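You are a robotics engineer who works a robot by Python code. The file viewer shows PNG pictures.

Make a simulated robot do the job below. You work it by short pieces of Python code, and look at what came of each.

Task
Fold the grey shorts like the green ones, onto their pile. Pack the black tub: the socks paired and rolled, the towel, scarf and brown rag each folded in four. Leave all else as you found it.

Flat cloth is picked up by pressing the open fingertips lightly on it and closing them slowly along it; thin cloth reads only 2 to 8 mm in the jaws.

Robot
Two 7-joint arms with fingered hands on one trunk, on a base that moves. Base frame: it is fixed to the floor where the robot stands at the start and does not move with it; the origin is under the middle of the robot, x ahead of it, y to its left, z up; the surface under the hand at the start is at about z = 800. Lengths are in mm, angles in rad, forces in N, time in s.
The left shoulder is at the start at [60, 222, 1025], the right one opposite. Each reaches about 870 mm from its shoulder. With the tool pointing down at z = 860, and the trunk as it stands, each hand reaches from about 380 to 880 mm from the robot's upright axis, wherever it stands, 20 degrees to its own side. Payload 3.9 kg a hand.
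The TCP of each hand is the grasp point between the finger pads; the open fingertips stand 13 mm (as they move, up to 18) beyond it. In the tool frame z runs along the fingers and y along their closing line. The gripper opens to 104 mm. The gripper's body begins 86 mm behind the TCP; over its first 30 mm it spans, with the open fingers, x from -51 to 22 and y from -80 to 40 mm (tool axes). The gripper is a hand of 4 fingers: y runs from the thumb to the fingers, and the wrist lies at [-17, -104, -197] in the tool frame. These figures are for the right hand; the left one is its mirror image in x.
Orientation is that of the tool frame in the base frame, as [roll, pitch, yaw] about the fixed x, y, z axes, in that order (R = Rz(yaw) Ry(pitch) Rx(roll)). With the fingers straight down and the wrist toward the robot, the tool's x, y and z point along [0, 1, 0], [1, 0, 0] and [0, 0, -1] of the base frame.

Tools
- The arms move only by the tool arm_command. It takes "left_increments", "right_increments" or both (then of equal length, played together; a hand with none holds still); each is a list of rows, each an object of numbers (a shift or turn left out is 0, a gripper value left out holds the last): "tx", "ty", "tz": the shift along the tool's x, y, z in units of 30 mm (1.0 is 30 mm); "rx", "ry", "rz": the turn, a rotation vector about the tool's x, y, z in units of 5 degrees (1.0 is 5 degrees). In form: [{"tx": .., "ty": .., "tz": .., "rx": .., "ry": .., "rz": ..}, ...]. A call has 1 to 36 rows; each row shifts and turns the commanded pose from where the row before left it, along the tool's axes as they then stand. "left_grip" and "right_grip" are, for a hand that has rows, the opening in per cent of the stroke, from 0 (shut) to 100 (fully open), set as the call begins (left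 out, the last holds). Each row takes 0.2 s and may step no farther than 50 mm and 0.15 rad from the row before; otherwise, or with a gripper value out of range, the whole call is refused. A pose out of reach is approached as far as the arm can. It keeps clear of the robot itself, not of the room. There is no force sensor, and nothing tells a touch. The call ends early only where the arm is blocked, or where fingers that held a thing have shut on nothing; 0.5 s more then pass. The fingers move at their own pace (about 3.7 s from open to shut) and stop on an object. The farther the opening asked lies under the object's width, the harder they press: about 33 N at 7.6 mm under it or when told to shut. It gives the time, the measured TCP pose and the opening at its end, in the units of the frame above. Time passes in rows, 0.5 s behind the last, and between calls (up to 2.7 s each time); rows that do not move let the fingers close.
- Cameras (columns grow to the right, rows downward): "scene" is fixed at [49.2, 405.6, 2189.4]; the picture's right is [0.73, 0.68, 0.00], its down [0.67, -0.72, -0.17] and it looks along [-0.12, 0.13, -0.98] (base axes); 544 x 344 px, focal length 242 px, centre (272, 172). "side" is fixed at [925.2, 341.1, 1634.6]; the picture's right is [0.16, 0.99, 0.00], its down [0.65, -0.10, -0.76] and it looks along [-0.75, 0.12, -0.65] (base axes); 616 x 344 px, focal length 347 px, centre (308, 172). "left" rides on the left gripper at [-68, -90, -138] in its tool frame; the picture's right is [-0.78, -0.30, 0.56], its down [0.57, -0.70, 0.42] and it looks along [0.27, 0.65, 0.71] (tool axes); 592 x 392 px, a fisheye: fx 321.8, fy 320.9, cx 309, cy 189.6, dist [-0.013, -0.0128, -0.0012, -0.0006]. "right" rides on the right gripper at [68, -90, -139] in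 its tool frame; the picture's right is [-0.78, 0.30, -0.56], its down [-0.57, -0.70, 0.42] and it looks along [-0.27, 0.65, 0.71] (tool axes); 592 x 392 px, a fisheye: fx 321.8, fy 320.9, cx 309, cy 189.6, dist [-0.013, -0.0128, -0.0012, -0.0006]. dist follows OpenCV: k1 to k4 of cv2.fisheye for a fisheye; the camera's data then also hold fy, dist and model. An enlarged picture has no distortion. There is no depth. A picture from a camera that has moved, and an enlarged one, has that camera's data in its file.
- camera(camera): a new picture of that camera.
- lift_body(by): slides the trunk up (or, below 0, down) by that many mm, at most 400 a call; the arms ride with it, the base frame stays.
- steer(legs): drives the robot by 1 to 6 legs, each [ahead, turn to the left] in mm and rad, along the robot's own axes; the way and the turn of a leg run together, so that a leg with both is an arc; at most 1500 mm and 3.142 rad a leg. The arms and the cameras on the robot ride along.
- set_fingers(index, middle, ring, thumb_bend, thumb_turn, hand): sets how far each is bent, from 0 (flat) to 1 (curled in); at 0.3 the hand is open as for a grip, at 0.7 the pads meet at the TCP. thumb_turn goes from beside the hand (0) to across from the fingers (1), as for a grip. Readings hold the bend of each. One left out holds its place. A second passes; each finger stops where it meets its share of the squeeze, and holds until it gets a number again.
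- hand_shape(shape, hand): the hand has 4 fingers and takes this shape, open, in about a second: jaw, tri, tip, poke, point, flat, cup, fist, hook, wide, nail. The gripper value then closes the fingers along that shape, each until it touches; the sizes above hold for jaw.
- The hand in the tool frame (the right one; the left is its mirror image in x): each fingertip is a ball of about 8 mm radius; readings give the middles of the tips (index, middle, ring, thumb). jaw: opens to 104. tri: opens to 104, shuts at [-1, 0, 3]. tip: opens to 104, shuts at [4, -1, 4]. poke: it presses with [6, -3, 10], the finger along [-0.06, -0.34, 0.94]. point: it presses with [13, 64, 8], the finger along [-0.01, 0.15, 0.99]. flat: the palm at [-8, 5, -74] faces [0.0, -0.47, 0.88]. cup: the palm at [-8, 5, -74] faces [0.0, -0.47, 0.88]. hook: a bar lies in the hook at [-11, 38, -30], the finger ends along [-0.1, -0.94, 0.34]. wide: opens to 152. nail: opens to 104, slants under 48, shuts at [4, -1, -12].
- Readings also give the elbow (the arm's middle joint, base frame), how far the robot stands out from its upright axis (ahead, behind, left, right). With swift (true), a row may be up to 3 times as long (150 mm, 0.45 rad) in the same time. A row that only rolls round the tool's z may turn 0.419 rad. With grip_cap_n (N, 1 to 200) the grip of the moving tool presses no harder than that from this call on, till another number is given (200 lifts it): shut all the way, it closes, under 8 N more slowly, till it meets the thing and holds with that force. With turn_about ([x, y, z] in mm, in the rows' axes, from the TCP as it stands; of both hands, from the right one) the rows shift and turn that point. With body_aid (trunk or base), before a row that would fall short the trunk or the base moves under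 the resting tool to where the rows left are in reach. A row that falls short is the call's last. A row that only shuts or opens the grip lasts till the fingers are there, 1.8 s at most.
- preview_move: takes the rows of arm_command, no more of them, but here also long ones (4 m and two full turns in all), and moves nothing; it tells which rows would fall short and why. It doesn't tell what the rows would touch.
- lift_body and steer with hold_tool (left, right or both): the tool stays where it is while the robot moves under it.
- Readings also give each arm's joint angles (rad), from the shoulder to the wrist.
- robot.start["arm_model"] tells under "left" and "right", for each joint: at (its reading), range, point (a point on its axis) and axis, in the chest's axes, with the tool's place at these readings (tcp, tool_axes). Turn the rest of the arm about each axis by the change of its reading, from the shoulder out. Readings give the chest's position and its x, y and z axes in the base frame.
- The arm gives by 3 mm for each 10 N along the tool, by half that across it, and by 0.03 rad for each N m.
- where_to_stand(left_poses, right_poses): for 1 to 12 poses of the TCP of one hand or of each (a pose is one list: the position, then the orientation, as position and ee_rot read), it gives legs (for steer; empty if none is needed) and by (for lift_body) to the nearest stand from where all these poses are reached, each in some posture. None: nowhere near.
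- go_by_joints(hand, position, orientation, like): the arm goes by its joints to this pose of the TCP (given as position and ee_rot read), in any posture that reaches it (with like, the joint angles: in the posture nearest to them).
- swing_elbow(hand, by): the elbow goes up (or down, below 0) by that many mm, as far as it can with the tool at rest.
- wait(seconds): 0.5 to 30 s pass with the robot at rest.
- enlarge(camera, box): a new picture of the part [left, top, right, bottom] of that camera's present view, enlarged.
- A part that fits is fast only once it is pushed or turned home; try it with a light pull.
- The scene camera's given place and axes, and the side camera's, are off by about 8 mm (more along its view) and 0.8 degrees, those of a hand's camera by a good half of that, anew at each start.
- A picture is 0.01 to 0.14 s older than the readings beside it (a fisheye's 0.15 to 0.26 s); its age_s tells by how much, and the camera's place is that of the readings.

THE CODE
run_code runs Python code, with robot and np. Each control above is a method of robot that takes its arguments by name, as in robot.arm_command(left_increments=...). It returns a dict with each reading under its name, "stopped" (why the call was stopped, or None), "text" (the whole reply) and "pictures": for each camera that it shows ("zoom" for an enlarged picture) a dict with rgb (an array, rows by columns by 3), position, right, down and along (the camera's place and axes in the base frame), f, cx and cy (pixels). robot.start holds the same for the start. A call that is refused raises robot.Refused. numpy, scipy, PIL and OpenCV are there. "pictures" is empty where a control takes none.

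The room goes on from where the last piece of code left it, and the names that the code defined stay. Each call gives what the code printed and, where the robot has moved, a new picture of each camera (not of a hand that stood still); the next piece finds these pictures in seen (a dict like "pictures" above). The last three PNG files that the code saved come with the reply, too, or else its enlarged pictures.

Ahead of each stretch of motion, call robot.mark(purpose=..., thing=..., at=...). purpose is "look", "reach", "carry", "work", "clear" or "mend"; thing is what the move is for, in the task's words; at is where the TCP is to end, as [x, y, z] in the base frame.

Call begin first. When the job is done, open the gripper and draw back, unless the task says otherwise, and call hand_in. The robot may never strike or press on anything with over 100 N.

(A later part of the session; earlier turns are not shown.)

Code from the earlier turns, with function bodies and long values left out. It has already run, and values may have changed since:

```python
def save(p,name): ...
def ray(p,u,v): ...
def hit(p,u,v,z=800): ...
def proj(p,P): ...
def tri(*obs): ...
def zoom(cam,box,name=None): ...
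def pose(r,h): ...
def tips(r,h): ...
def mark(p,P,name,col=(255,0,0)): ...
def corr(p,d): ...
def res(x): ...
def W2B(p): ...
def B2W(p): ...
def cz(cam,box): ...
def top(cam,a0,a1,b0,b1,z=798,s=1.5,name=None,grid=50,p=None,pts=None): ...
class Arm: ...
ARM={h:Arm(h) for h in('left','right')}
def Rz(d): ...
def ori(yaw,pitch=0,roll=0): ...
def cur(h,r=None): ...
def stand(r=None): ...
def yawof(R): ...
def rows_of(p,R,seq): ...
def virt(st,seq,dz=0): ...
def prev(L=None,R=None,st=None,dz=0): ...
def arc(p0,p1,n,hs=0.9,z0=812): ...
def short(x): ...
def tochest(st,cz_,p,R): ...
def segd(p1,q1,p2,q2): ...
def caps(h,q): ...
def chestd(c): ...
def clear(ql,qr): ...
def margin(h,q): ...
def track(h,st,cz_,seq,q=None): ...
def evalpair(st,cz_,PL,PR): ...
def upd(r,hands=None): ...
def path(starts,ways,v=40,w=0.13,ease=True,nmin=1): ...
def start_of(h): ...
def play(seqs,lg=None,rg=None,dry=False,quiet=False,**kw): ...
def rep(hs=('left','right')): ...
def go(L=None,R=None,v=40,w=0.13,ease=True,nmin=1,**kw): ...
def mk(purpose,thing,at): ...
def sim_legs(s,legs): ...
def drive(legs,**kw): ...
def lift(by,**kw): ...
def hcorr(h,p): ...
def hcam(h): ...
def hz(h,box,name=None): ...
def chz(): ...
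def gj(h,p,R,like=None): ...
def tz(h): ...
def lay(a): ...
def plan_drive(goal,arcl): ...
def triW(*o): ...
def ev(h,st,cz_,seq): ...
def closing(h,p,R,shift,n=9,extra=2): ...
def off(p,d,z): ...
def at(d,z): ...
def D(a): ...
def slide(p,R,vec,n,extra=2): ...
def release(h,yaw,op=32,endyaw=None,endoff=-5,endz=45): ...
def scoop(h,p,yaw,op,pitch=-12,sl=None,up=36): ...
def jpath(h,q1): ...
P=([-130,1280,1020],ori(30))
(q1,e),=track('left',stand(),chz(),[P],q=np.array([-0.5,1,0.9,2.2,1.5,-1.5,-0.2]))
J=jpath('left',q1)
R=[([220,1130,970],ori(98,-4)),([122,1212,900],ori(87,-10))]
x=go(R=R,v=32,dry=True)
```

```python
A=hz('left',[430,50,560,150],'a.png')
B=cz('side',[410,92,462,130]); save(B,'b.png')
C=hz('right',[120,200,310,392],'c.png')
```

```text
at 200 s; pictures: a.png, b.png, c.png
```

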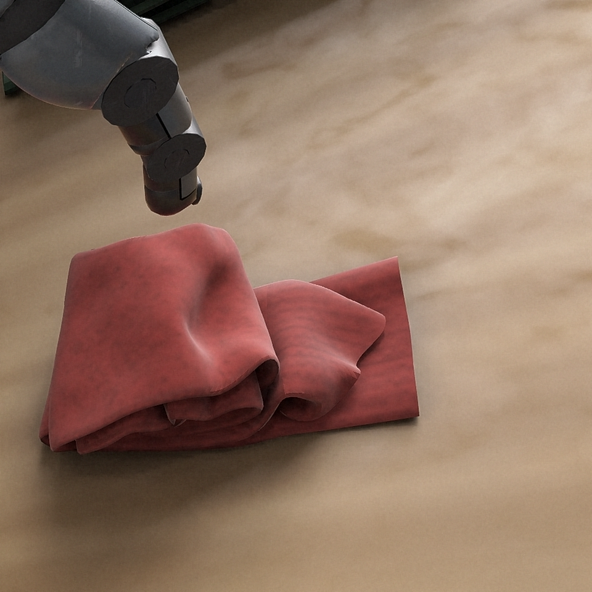

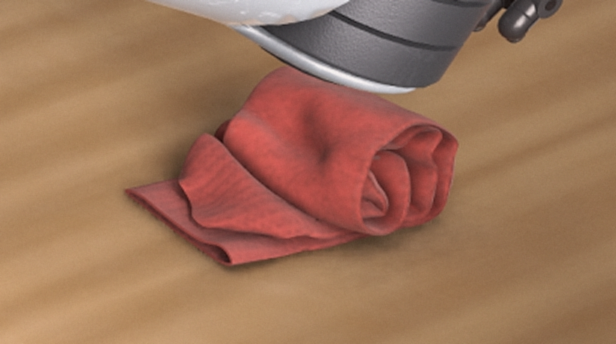

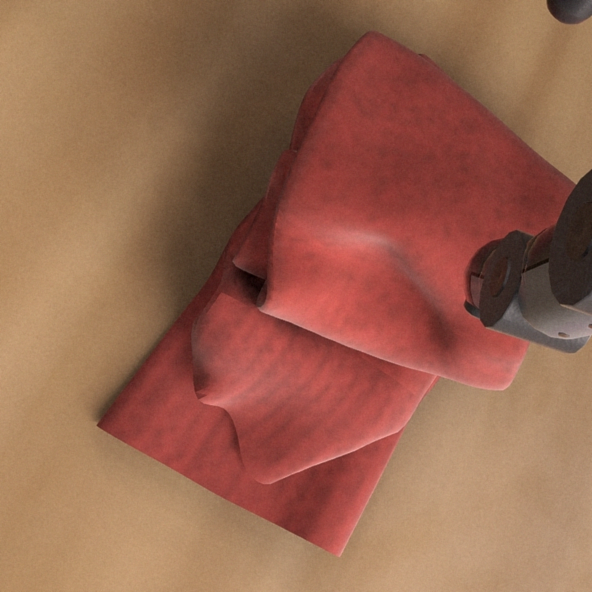

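```python
scoop('right',[112,1200,820],85,56,pitch=-14,sl=20,up=45)
hz('left',[430,50,560,150],'a.png'); zoom('side',[405,85,467,130],'b.png');
```

```text
8 rows: every row is in reach
right t 201.9 at [ 111.7 1200.5  821.7] yaw 85 err [-0.3  0.5  1.7] w 57.3 q [ 1.3 -0.  -1.6  1.3  0.9 -1.1  1.1] elb [ 323.  867. 1118.]
right t 205.2 at [ 110.3 1179.1  820.1] yaw 85 err [ 0.  -0.9  1.1] w 0.8 q [ 1.4  0.  -1.6  1.4  0.9 -1.1  1.2] elb [ 340.  865. 1129.]
[[7.1, 2.7, 3.8], [-10.8, 4.8, 4.8], [-29.5, 3.1, 0.8], [-2.6, -24.4, 3.2]]
at 206 s; pictures: scene, right, side, a.png, b.png
```

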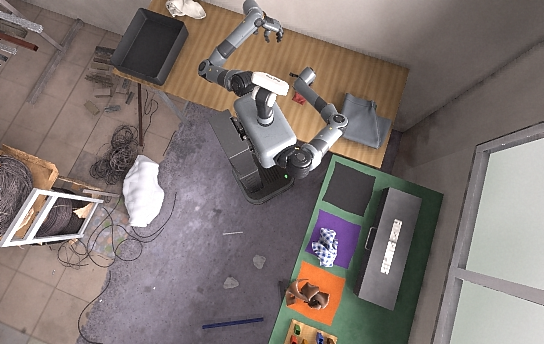

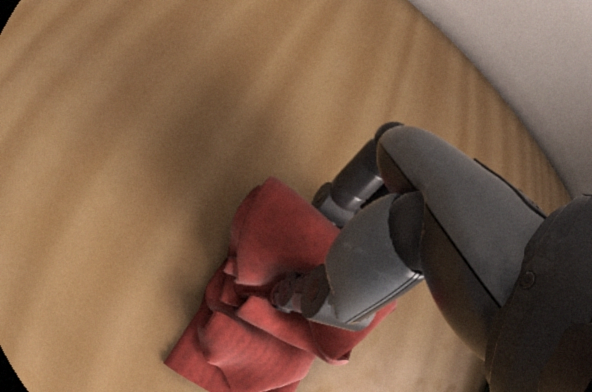

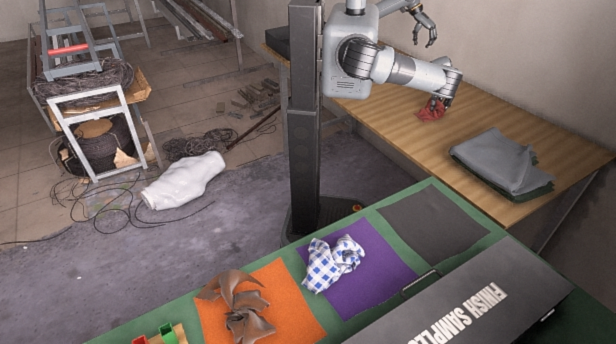

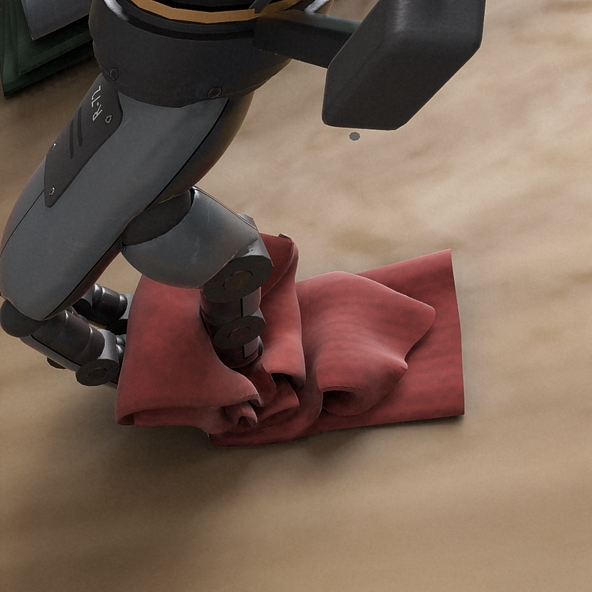

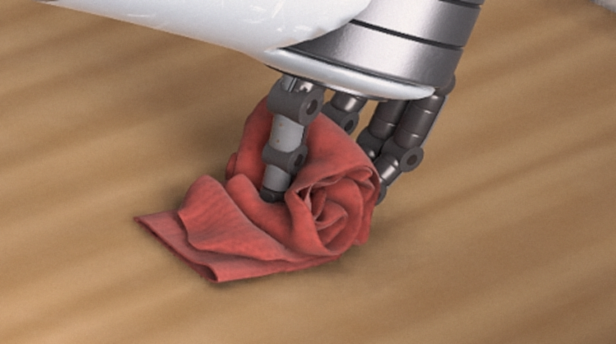

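```python
R=[([109,1170,840],ori(85,-2)),([107,1148,856],ori(86,14)),([105,1126,854],ori(86,28)),([104,1112,844],ori(86,38))]
x=go(R=R,v=10,w=0.1,dry=True)
if x.get('every row is in reach') is not None:
    mk('work','socks',R[-1][0]); r=go(R=R,v=10,w=0.1)
hz('left',[440,40,580,150],'a.png'); zoom('side',[395,85,457,130],'b.png');
```

```text
11 rows: every row is in reach
right t 209.5 at [ 103.6 1111.6  844.5] yaw 86 err [-0.4 -0.4  0.5] w 0.0 q [ 1.1  0.3 -2.   1.8 -0.6 -1.3  2. ] elb [ 404.  788. 1064.]
at 210 s; pictures: scene, right, side, a.png, b.png
```

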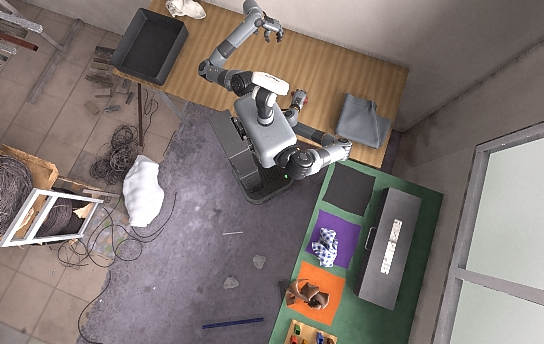

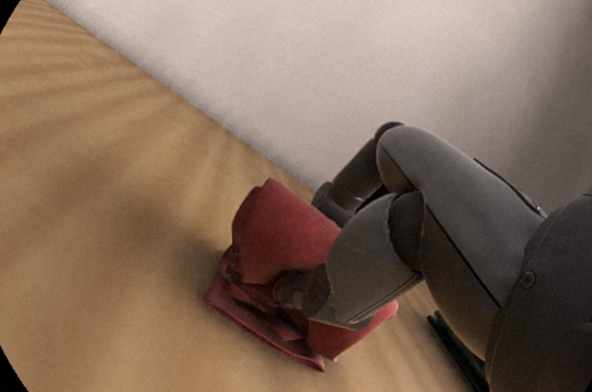

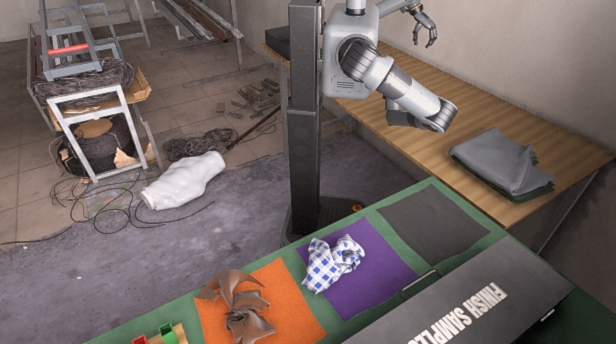

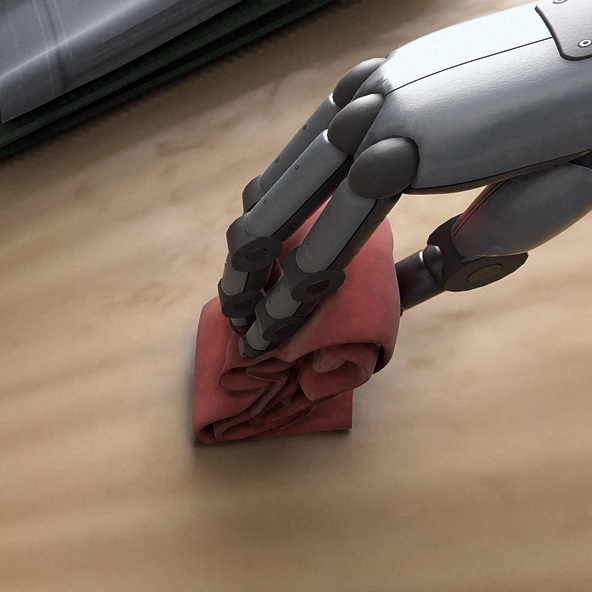

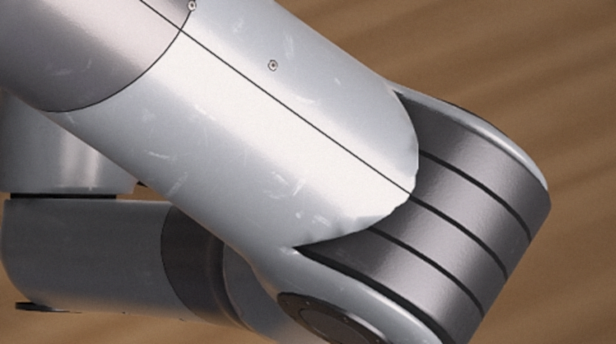

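```python
h='right'; p,R=start_of(h); yaw=86
s1=slide(p,R,R[:,1]*16,7,1); q=s1[-1][0]
s2=path({h:s1[-1]},{h:[(q-D(yaw)*28+[0,0,10],ori(yaw,34)),(q-D(yaw)*46+[0,0,42],ori(yaw,20)),(q-D(yaw)*20+[0,0,58],ori(yaw,-5))]},v=12,w=0.1)[h]
sq={h:s1+s2}
x=play(sq,dry=True)
if x.get('every row is in reach') is not None:
    mk('clear','socks',sq[h][-1][0]); play(sq,rg=50)
hz('left',[470,40,592,150],'a.png'); zoom('side',[390,85,452,130],'b.png');
top(None,25,250,1000,1250,z=825,s=2.4,name='c.png',p=hcam('right'),grid=25);
```

```text
20 rows: every row is in reach
right t 214.6 at [ 103.  1104.8  911.8] yaw 86 err [-0.5  0.2 -0.1] w 52.3 q [ 1.3  0.3 -1.5  2.   0.7 -1.3  1.4] elb [ 408.  828. 1144.]
at 215 s; pictures: scene, right, side, a.png, b.png, c.png
```

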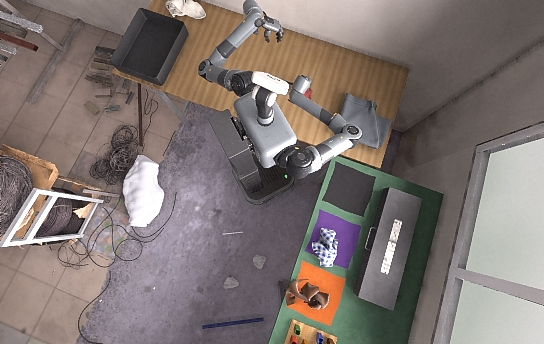

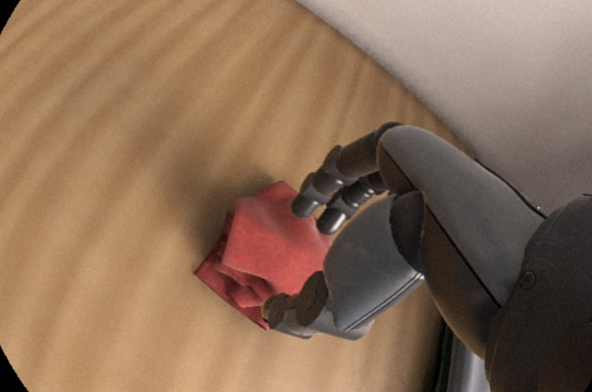

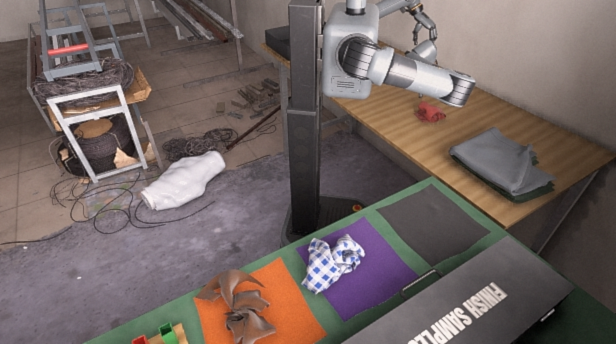

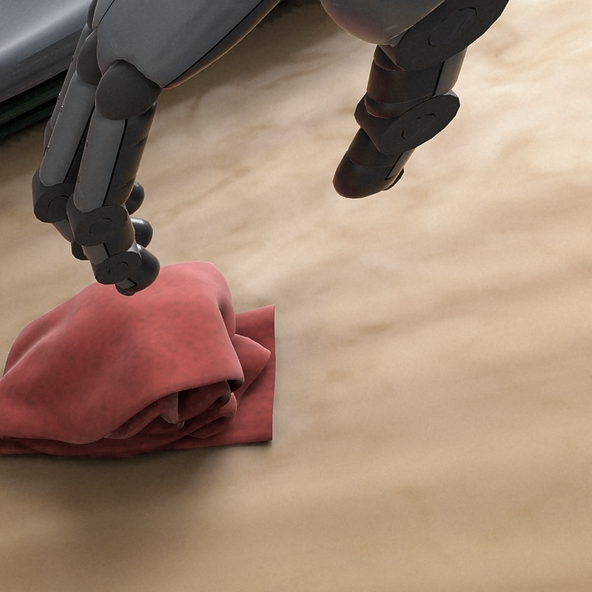

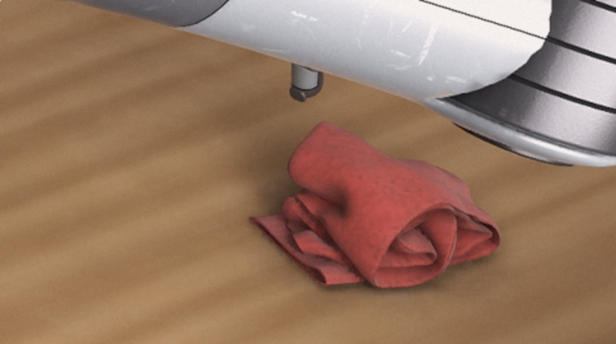

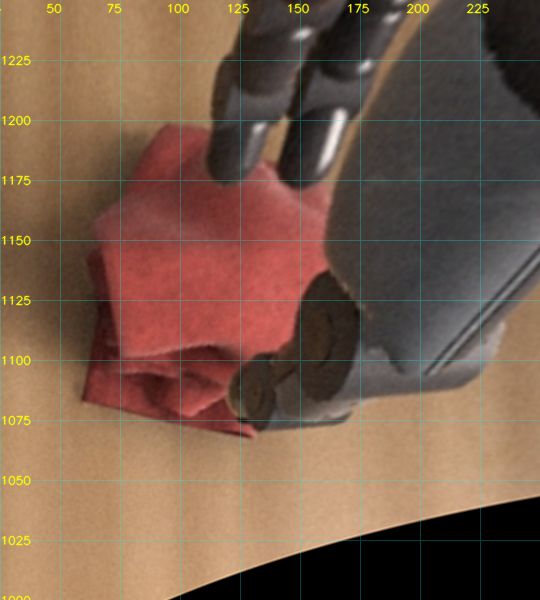

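```python
mk('work','socks',cur('right')[0])
r=robot.hand_shape(shape='flat',hand='right'); upd(r); print(r['right_fingertips'],r['right_bend'],r['right_grip_width'])
R=[([108,1150,835],ori(86,26))]
for tb in (1000,945,900):
    go(R=R+[([108,1150,775],ori(86,26)),([95,tb,775],ori(86,26))],v=25,dry=True)
```

```text
[[15.7, 91.9, -20.6], [-11.0, 99.4, -12.4], [-37.9, 94.3, -21.4], [44.0, 53.3, -44.8]] [0.04, 0.05, 0.03, 0.75, 0.05] 95.9
14 rows: every row is in reach
16 rows: every row is in reach
18 rows: every row is in reach
at 216 s; pictures: scene, right, side
```

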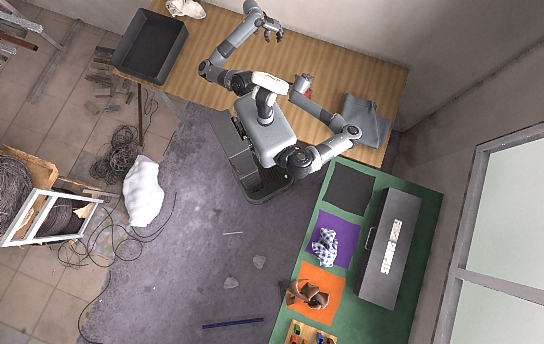

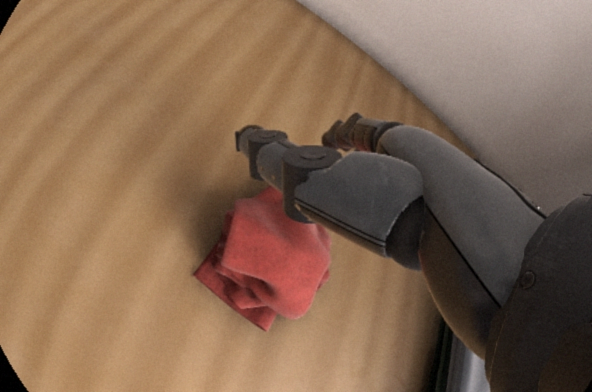

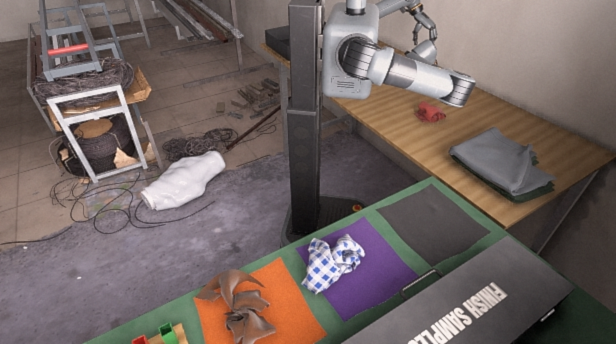

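```python
O=ori(85,33)
R1=[([112,1152,815],O),([112,1150,776],O)]
s1=path({'right':start_of('right')},{'right':R1},v=16)['right']
s2=path({'right':s1[-1]},{'right':[([104,1060,774],O)]},v=14)['right']
x=play({'right':s1+s2},dry=True)
if x.get('every row is in reach') is not None:
    mk('work','socks',s2[-1][0]); play({'right':s1+s2})
hz('left',[440,30,592,170],'a.png'); hz('right',[150,100,400,330],'b.png');
```

```text
19 rows: every row is in reach
right t 219.8 at [ 104.1 1059.3  773.7] yaw 85 err [ 0.1 -0.7 -0.3] w 0.0 q [ 0.9  0.3 -2.   1.7 -0.7 -1.3  2. ] elb [ 398.  753. 1024.]
at 220 s; pictures: scene, right, side, a.png, b.png
```

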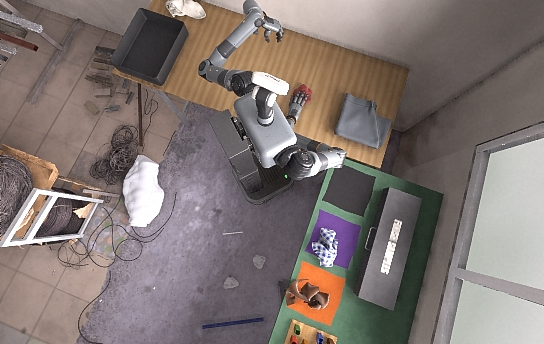

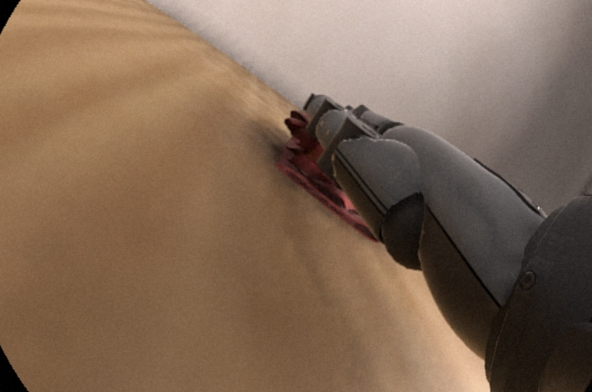

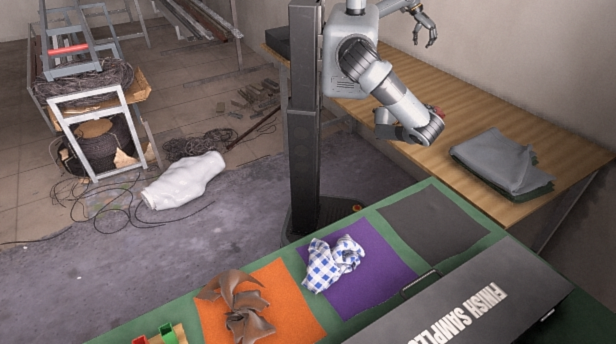

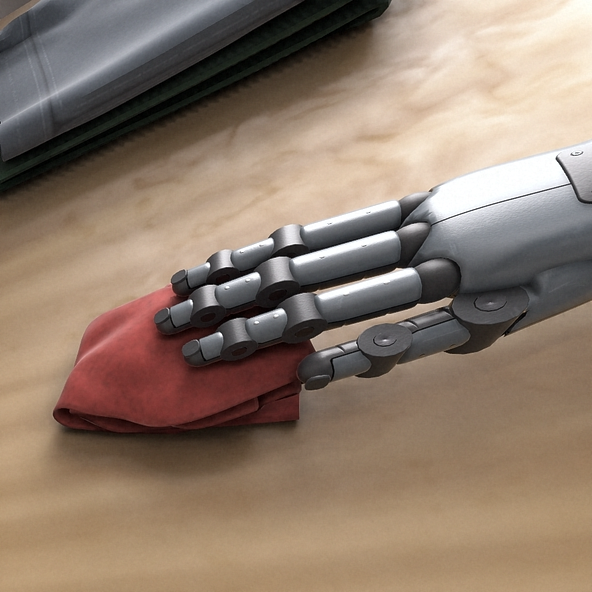

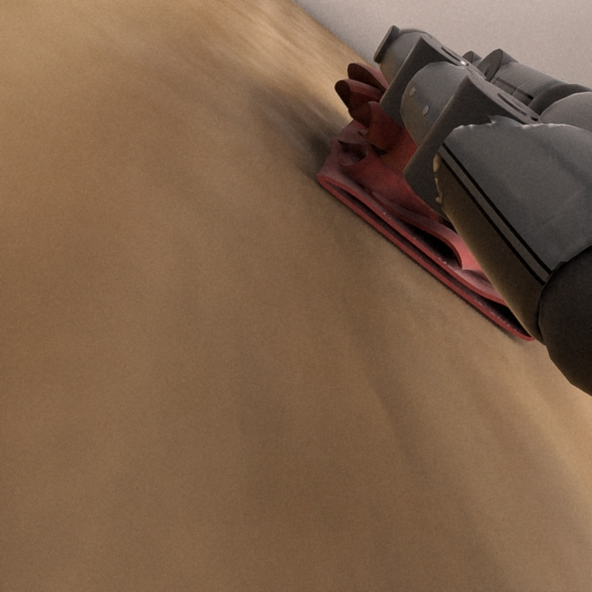

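```python
O2=ori(85,27)
# keep the middle fingertip in place while tilting, then press 9 mm and draw
tipT=np.array([-11,99.4,-12.4]); p,R=start_of('right'); tip=p+R@tipT; print(tip)
def bytip(t,O): return (np.array(t,float)-O@tipT,O)
R1=[bytip(tip+[0,4,-10],O2)]
R2=[bytip(tip+[-2,-22,-8],O2),bytip(tip+[-5,-55,-10],O2)]
s1=path({'right':start_of('right')},{'right':R1},v=7,w=0.06)['right']
s2=path({'right':s1[-1]},{'right':R2},v=10)['right']
x=play({'right':s1+s2},dry=True)
if x.get('every row is in reach') is not None:
    mk('work','socks',s2[-1][0]); play({'right':s1+s2})
hz('left',[460,30,592,170],'a.png'); hz('right',[150,100,400,330],'b.png');
```

```text
[ 121.6 1135.4  838.5]
11 rows: every row is in reach
right t 222.7 at [ 98.2 998.  772.5] yaw 85 err [-0.3 -0.7  0.1] w 0.0 q [ 0.9  0.4 -2.1  1.9 -0.6 -1.3  2. ] elb [ 411.  731. 1020.]
at 223 s; pictures: scene, right, side, a.png, b.png
```

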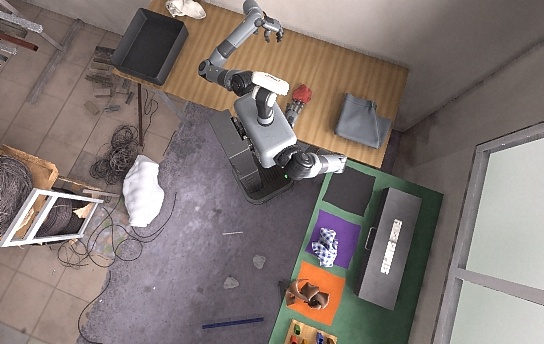

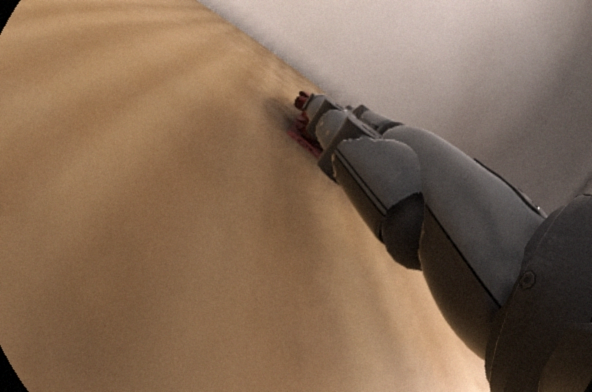

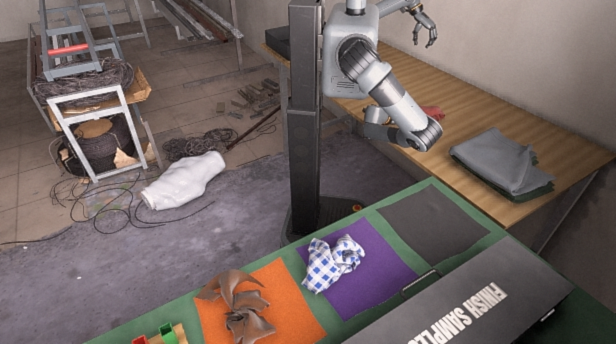

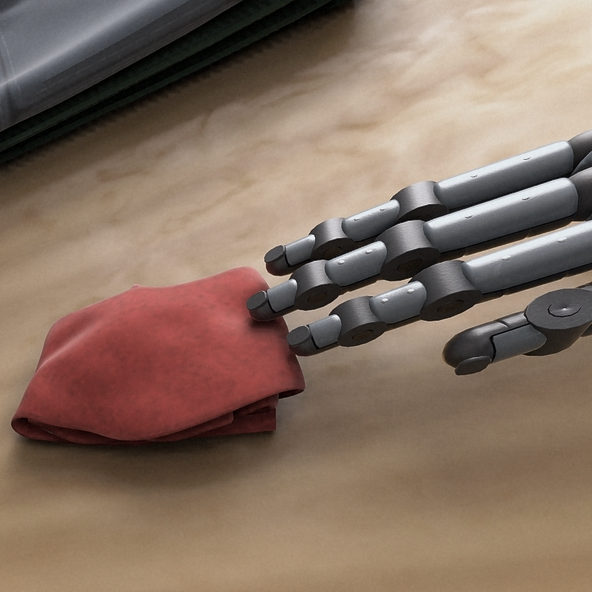

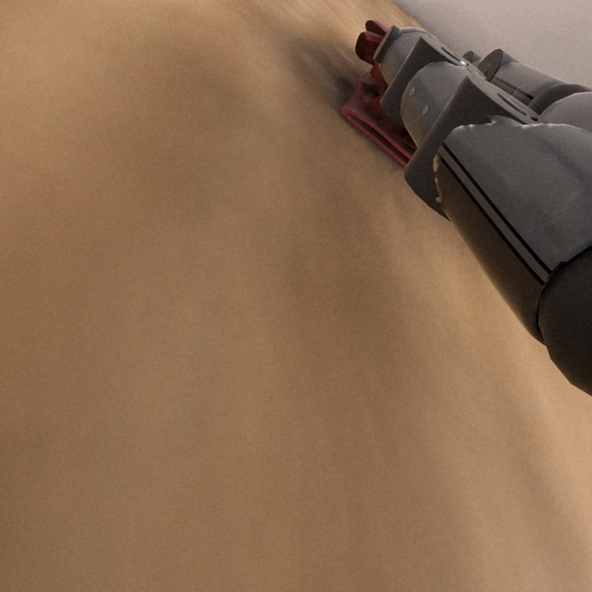

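```python
R=[([100,1010,840],ori(85,22)),([108,1100,905],ori(85,0))]
x=go(R=R,v=25,dry=True)
if x.get('every row is in reach') is not None:
    mk('reach','socks',R[-1][0]); go(R=R,v=25)
    r=robot.hand_shape(shape='jaw',hand='right'); upd(r); print(r['right_grip_width'])
hz('left',[460,40,592,160],'a.png'); B=cz('side',[395,88,457,130]); save(B,'b.png')
top(None,25,250,1000,1250,z=820,s=2.4,name='c.png',p=hcam('right'),grid=25);
```

```text
9 rows: every row is in reach
right t 225.0 at [ 108.4 1100.3  905.6] yaw 85 err [0.4 0.3 0.6] w 0.0 q [ 1.2  0.3 -1.5  2.   0.5 -1.4  1.4] elb [ 411.  807. 1104.]
97.1
at 227 s; pictures: scene, right, side, a.png, b.png, c.png
```

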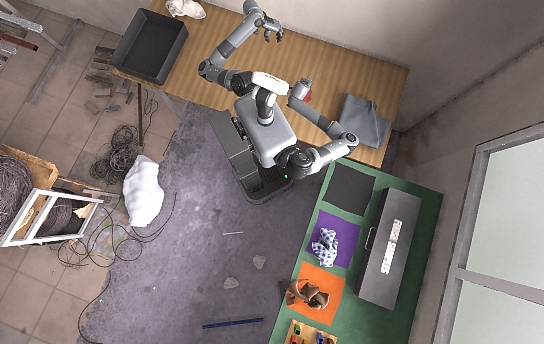

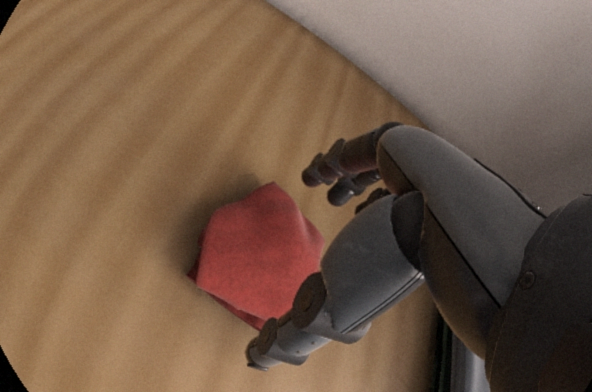

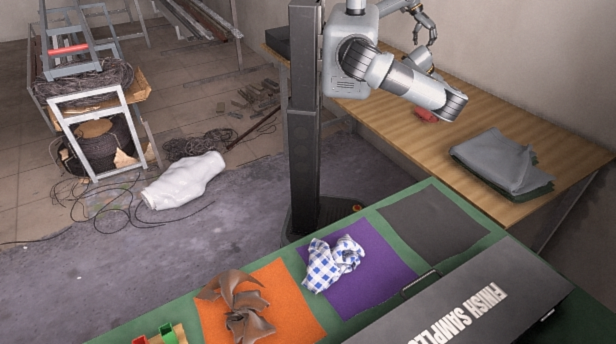

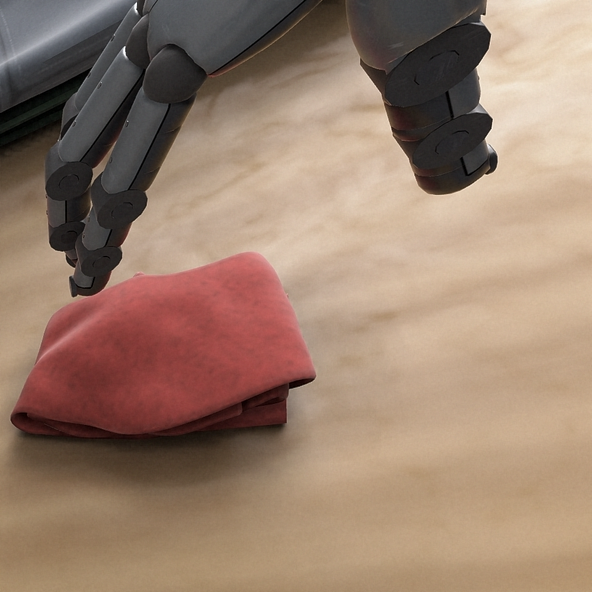

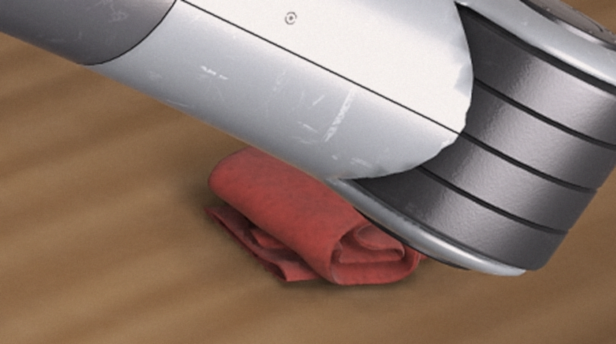

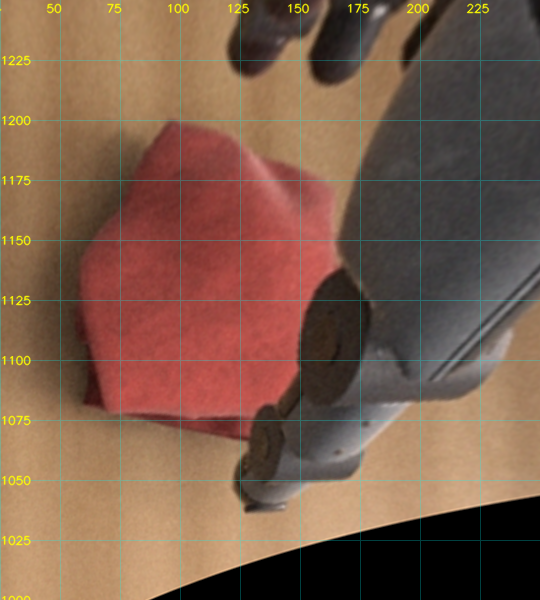

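```python
p=np.array([108,1136,827.])
s1=path({'right':start_of('right')},{'right':[(p+[0,-4,40],ori(85,-12)),(p,ori(85,-12))]},v=10,w=0.1,nmin=12)
mk('reach','socks',p); play(s1,rg=40)
mk('work','socks',p-D(85)*17)
r=play({'right':slide(p-[0,0,1],ori(85,-12),-D(85)*17,8,2)},rg=0); print(r['right_fingertips'])
q=start_of('right')[0]
go(R=[(q+[0,-8,45],ori(85,2)),(q+[0,10,125],ori(85,18))],v=16,w=0.1)
hz('left',[430,0,592,160],'a.png'); B=cz('side',[395,60,475,130]); save(B,'b.png')
```

```text
right t 230.9 at [ 108.3 1136.   829.1] yaw 85 err [0.3 0.  2.1] w 42.1 q [ 1.2  0.1 -1.5  1.6  0.7 -1.2  1.2] elb [ 370.  830. 1090.]
right t 233.6 at [ 106.9 1119.4  827.6] yaw 85 err [0.4 0.3 1.6] w 0.0 q [ 1.2  0.2 -1.5  1.7  0.7 -1.2  1.3] elb [ 377.  824. 1087.]
[[7.3, 4.6, 3.9], [-10.7, 7.2, 4.3], [-29.0, 0.6, -0.3], [-1.7, -13.1, 4.1]]
right t 236.4 at [ 106.9 1128.6  951.6] yaw 85 err [ 0.4 -0.5  0.6] w 0.0 q [ 1.2  0.3 -1.6  2.   0.1 -1.3  1.5] elb [ 416.  803. 1104.]
at 238 s; pictures: scene, right, side, a.png, b.png
```

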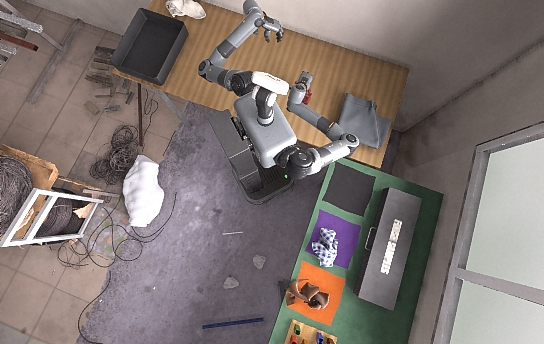

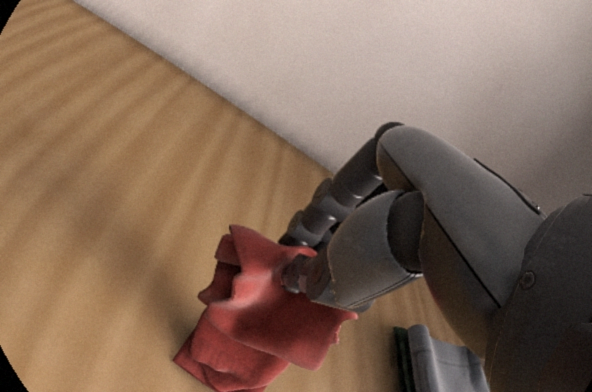

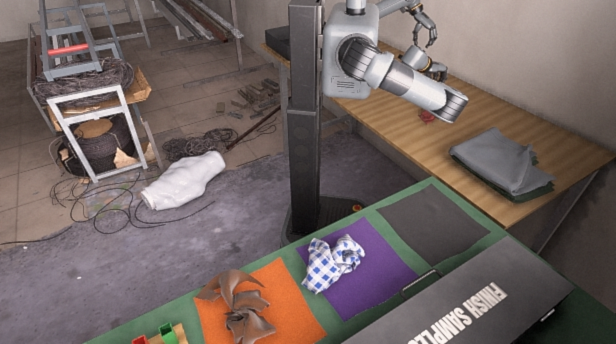

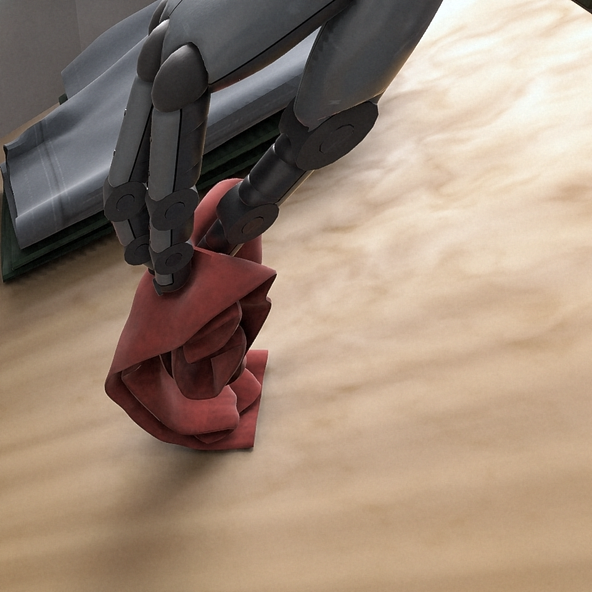

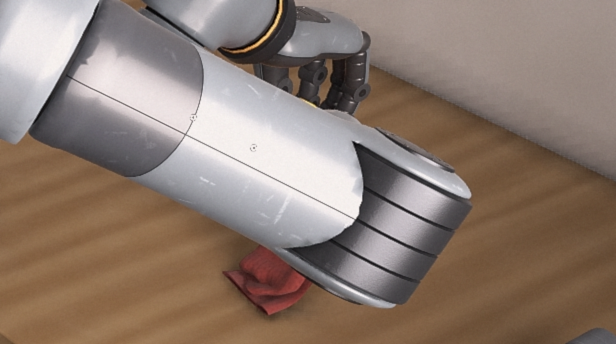

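```python
A=hz('left',[455,55,520,135],'a.png'); C=hz('right',[160,210,370,392],'b.png')
top('scene',25,250,1000,1300,z=805,s=2.2,name='c.png',grid=25);
```

```text
at 242 s; pictures: a.png, b.png, c.png
```

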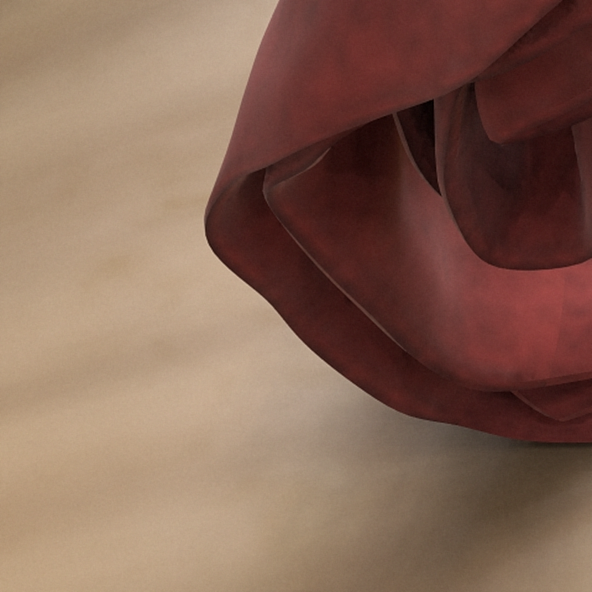

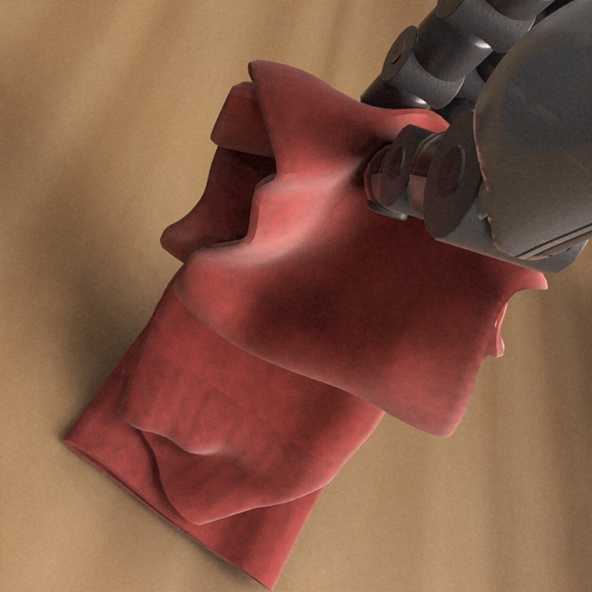

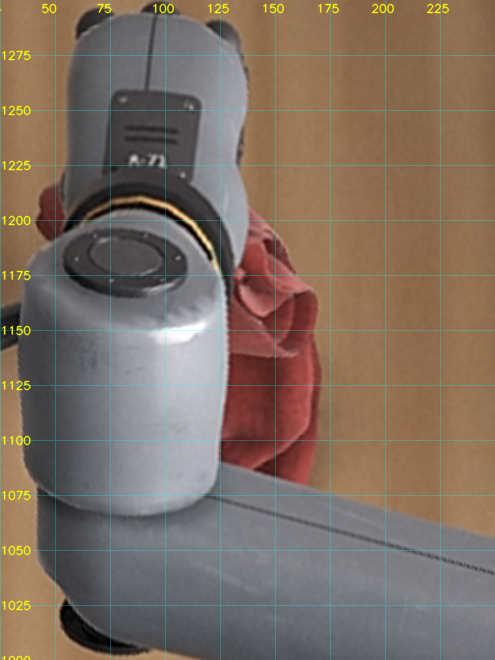

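```python
R=[([114,1172,925],ori(85,12)),([119,1198,880],ori(85,10))]
R2=[([118,1180,874],ori(85,22)),([115,1150,866],ori(85,32)),([113,1126,850],ori(85,40))]
s1=path({'right':start_of('right')},{'right':R},v=14,w=0.1)['right']
s2=path({'right':s1[-1]},{'right':R2},v=11,w=0.1)['right']
x=play({'right':s1+s2},dry=True)
if x.get('every row is in reach') is not None:
    mk('work','socks',s2[-1][0]); play({'right':s1+s2})
hz('left',[430,40,570,160],'a.png'); C=hz('right',[160,170,400,392],'b.png')
```

```text
18 rows: every row is in reach
right t 247.4 at [ 113.5 1125.6  850.3] yaw 85 err [ 0.5 -0.4  0.3] w 0.0 q [ 0.9  0.3 -1.8  1.7 -0.7 -1.2  1.9] elb [ 401.  758. 1031.]
at 249 s; pictures: scene, right, side, a.png, b.png
```

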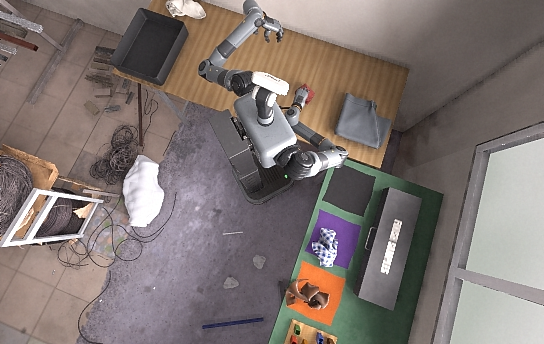

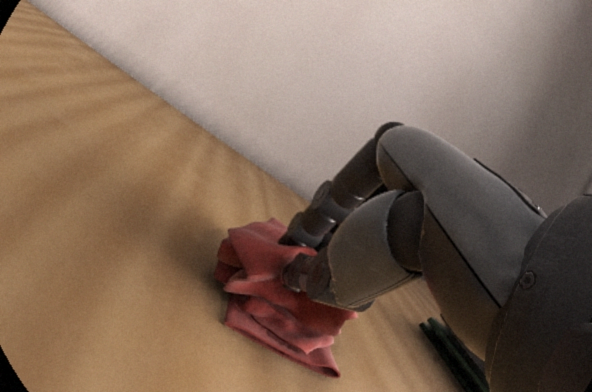

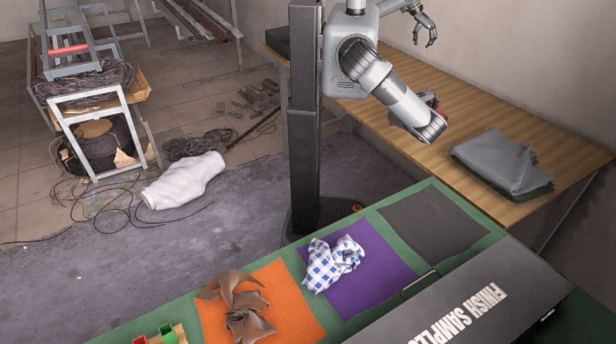

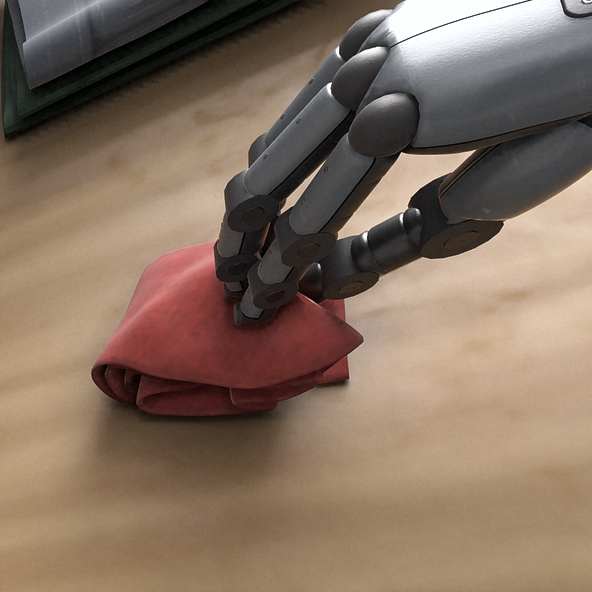

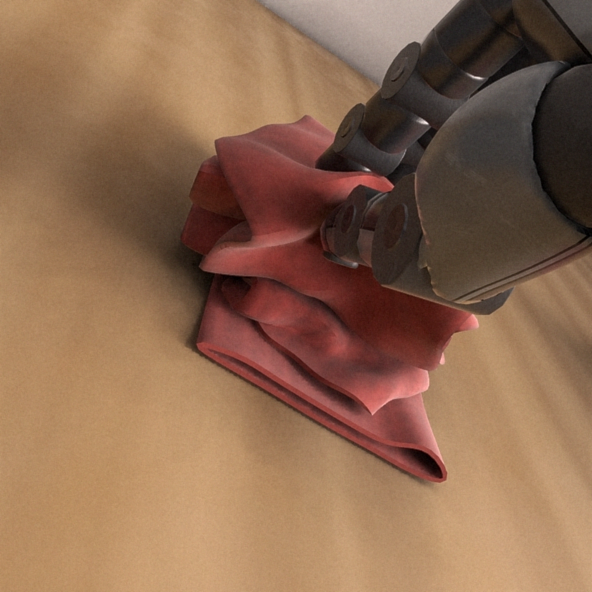

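```python
h='right'; yaw=85
go(R=[([113,1130,838],ori(85,40))],v=7,quiet=True)
p,R=start_of(h)
s1=slide(p,R,R[:,1]*13,6,1); q=s1[-1][0]
s2=path({h:s1[-1]},{h:[(q-D(yaw)*30+[0,0,5],ori(yaw,38)),(q-D(yaw)*55+[0,0,25],ori(yaw,28)),(q-D(yaw)*45+[0,0,60],ori(yaw,8)),(q+[0,0,70],ori(yaw,-10))]},v=13,w=0.1)[h]
sq={h:s1+s2}
x=play(sq,dry=True)
if x.get('every row is in reach') is not None:
    mk('clear','socks',sq[h][-1][0]); play(sq,rg=36)
hz('left',[430,40,570,160],'a.png'); zoom('side',[405,88,467,130],'b.png');
top(None,25,250,1020,1270,z=820,s=2.4,name='c.png',p=hcam('right'),grid=25);
```

```text
21 rows: every row is in reach
right t 255.3 at [ 113.7 1139.8  916.7] yaw 85 err [-0.2 -0.1  0.3] w 38.6 q [ 1.2  0.2 -1.3  1.8  0.8 -1.4  1.2] elb [ 382.  831. 1105.]
at 255 s; pictures: scene, right, side, a.png, b.png, c.png
```

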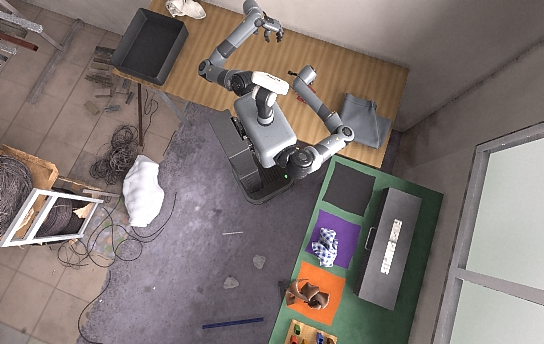

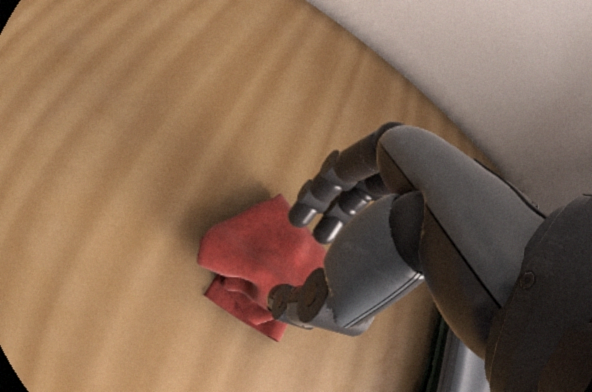

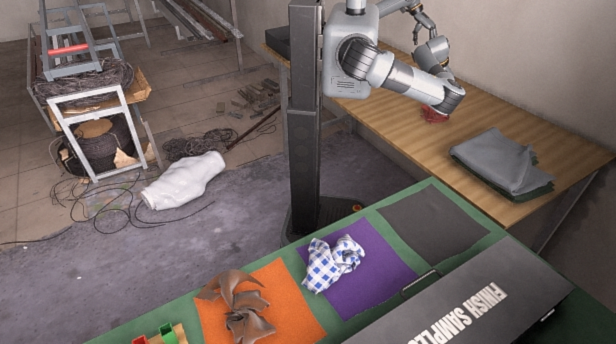

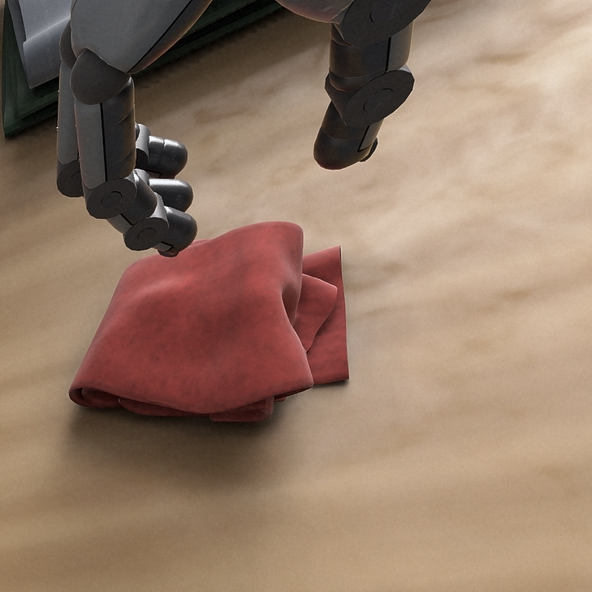

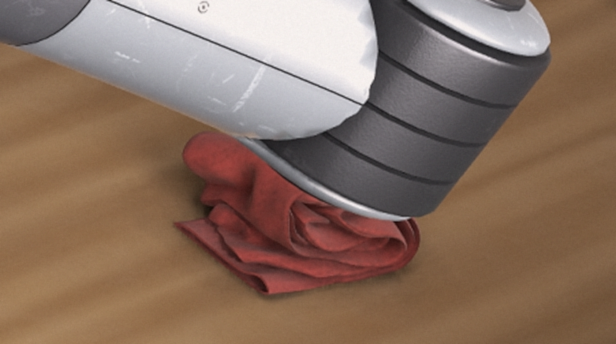

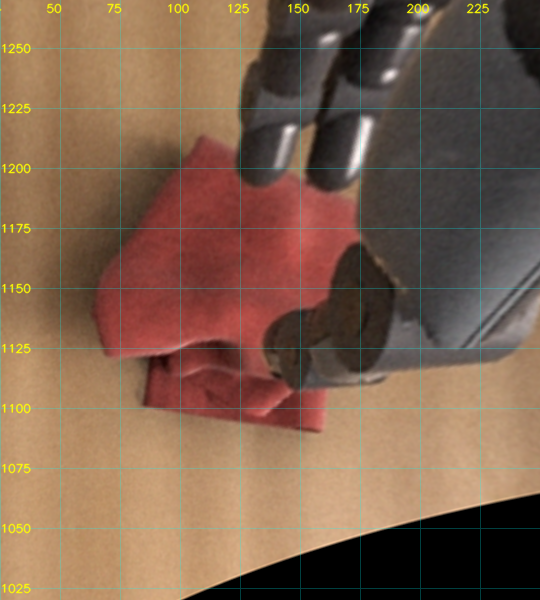

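```python
scoop('right',[128,1187,820],76,40,pitch=-20,sl=15,up=45)
R=[([123,1161,846],ori(78,-4)),([122,1136,866],ori(82,12)),([122,1108,864],ori(86,26)),([123,1086,846],ori(88,40))]
x=go(R=R,v=11,w=0.1,dry=True)
if x.get('every row is in reach') is not None:
    mk('work','socks',R[-1][0]); r=go(R=R,v=11,w=0.1)
hz('left',[450,40,592,160],'a.png'); C=hz('right',[160,170,400,392],'b.png')
```

```text
10 rows: every row is in reach
right t 257.8 at [ 127.8 1187.9  822.8] yaw 76 err [-0.2  0.9  2.8] w 41.3 q [ 1.3 -0.  -1.5  1.2  1.  -1.2  1.2] elb [ 327.  865. 1120.]
right t 260.3 at [ 124.4 1172.2  820.9] yaw 76 err [ 0.1 -0.3  1.9] w 0.0 q [ 1.4  0.  -1.6  1.3  1.  -1.2  1.3] elb [ 337.  866. 1130.]
[[7.2, 4.1, 4.3], [-10.9, 5.0, 5.0], [-29.8, 1.4, 1.0], [-1.0, -17.6, 2.9]]
13 rows: every row is in reach
right t 263.7 at [ 122.6 1084.9  846.7] yaw 88 err [-0.4 -1.1  0.7] w 0.0 q [ 1.1  0.4 -2.   1.9 -0.7 -1.3  2.1] elb [ 426.  778. 1081.]
at 265 s; pictures: scene, right, side, a.png, b.png
```

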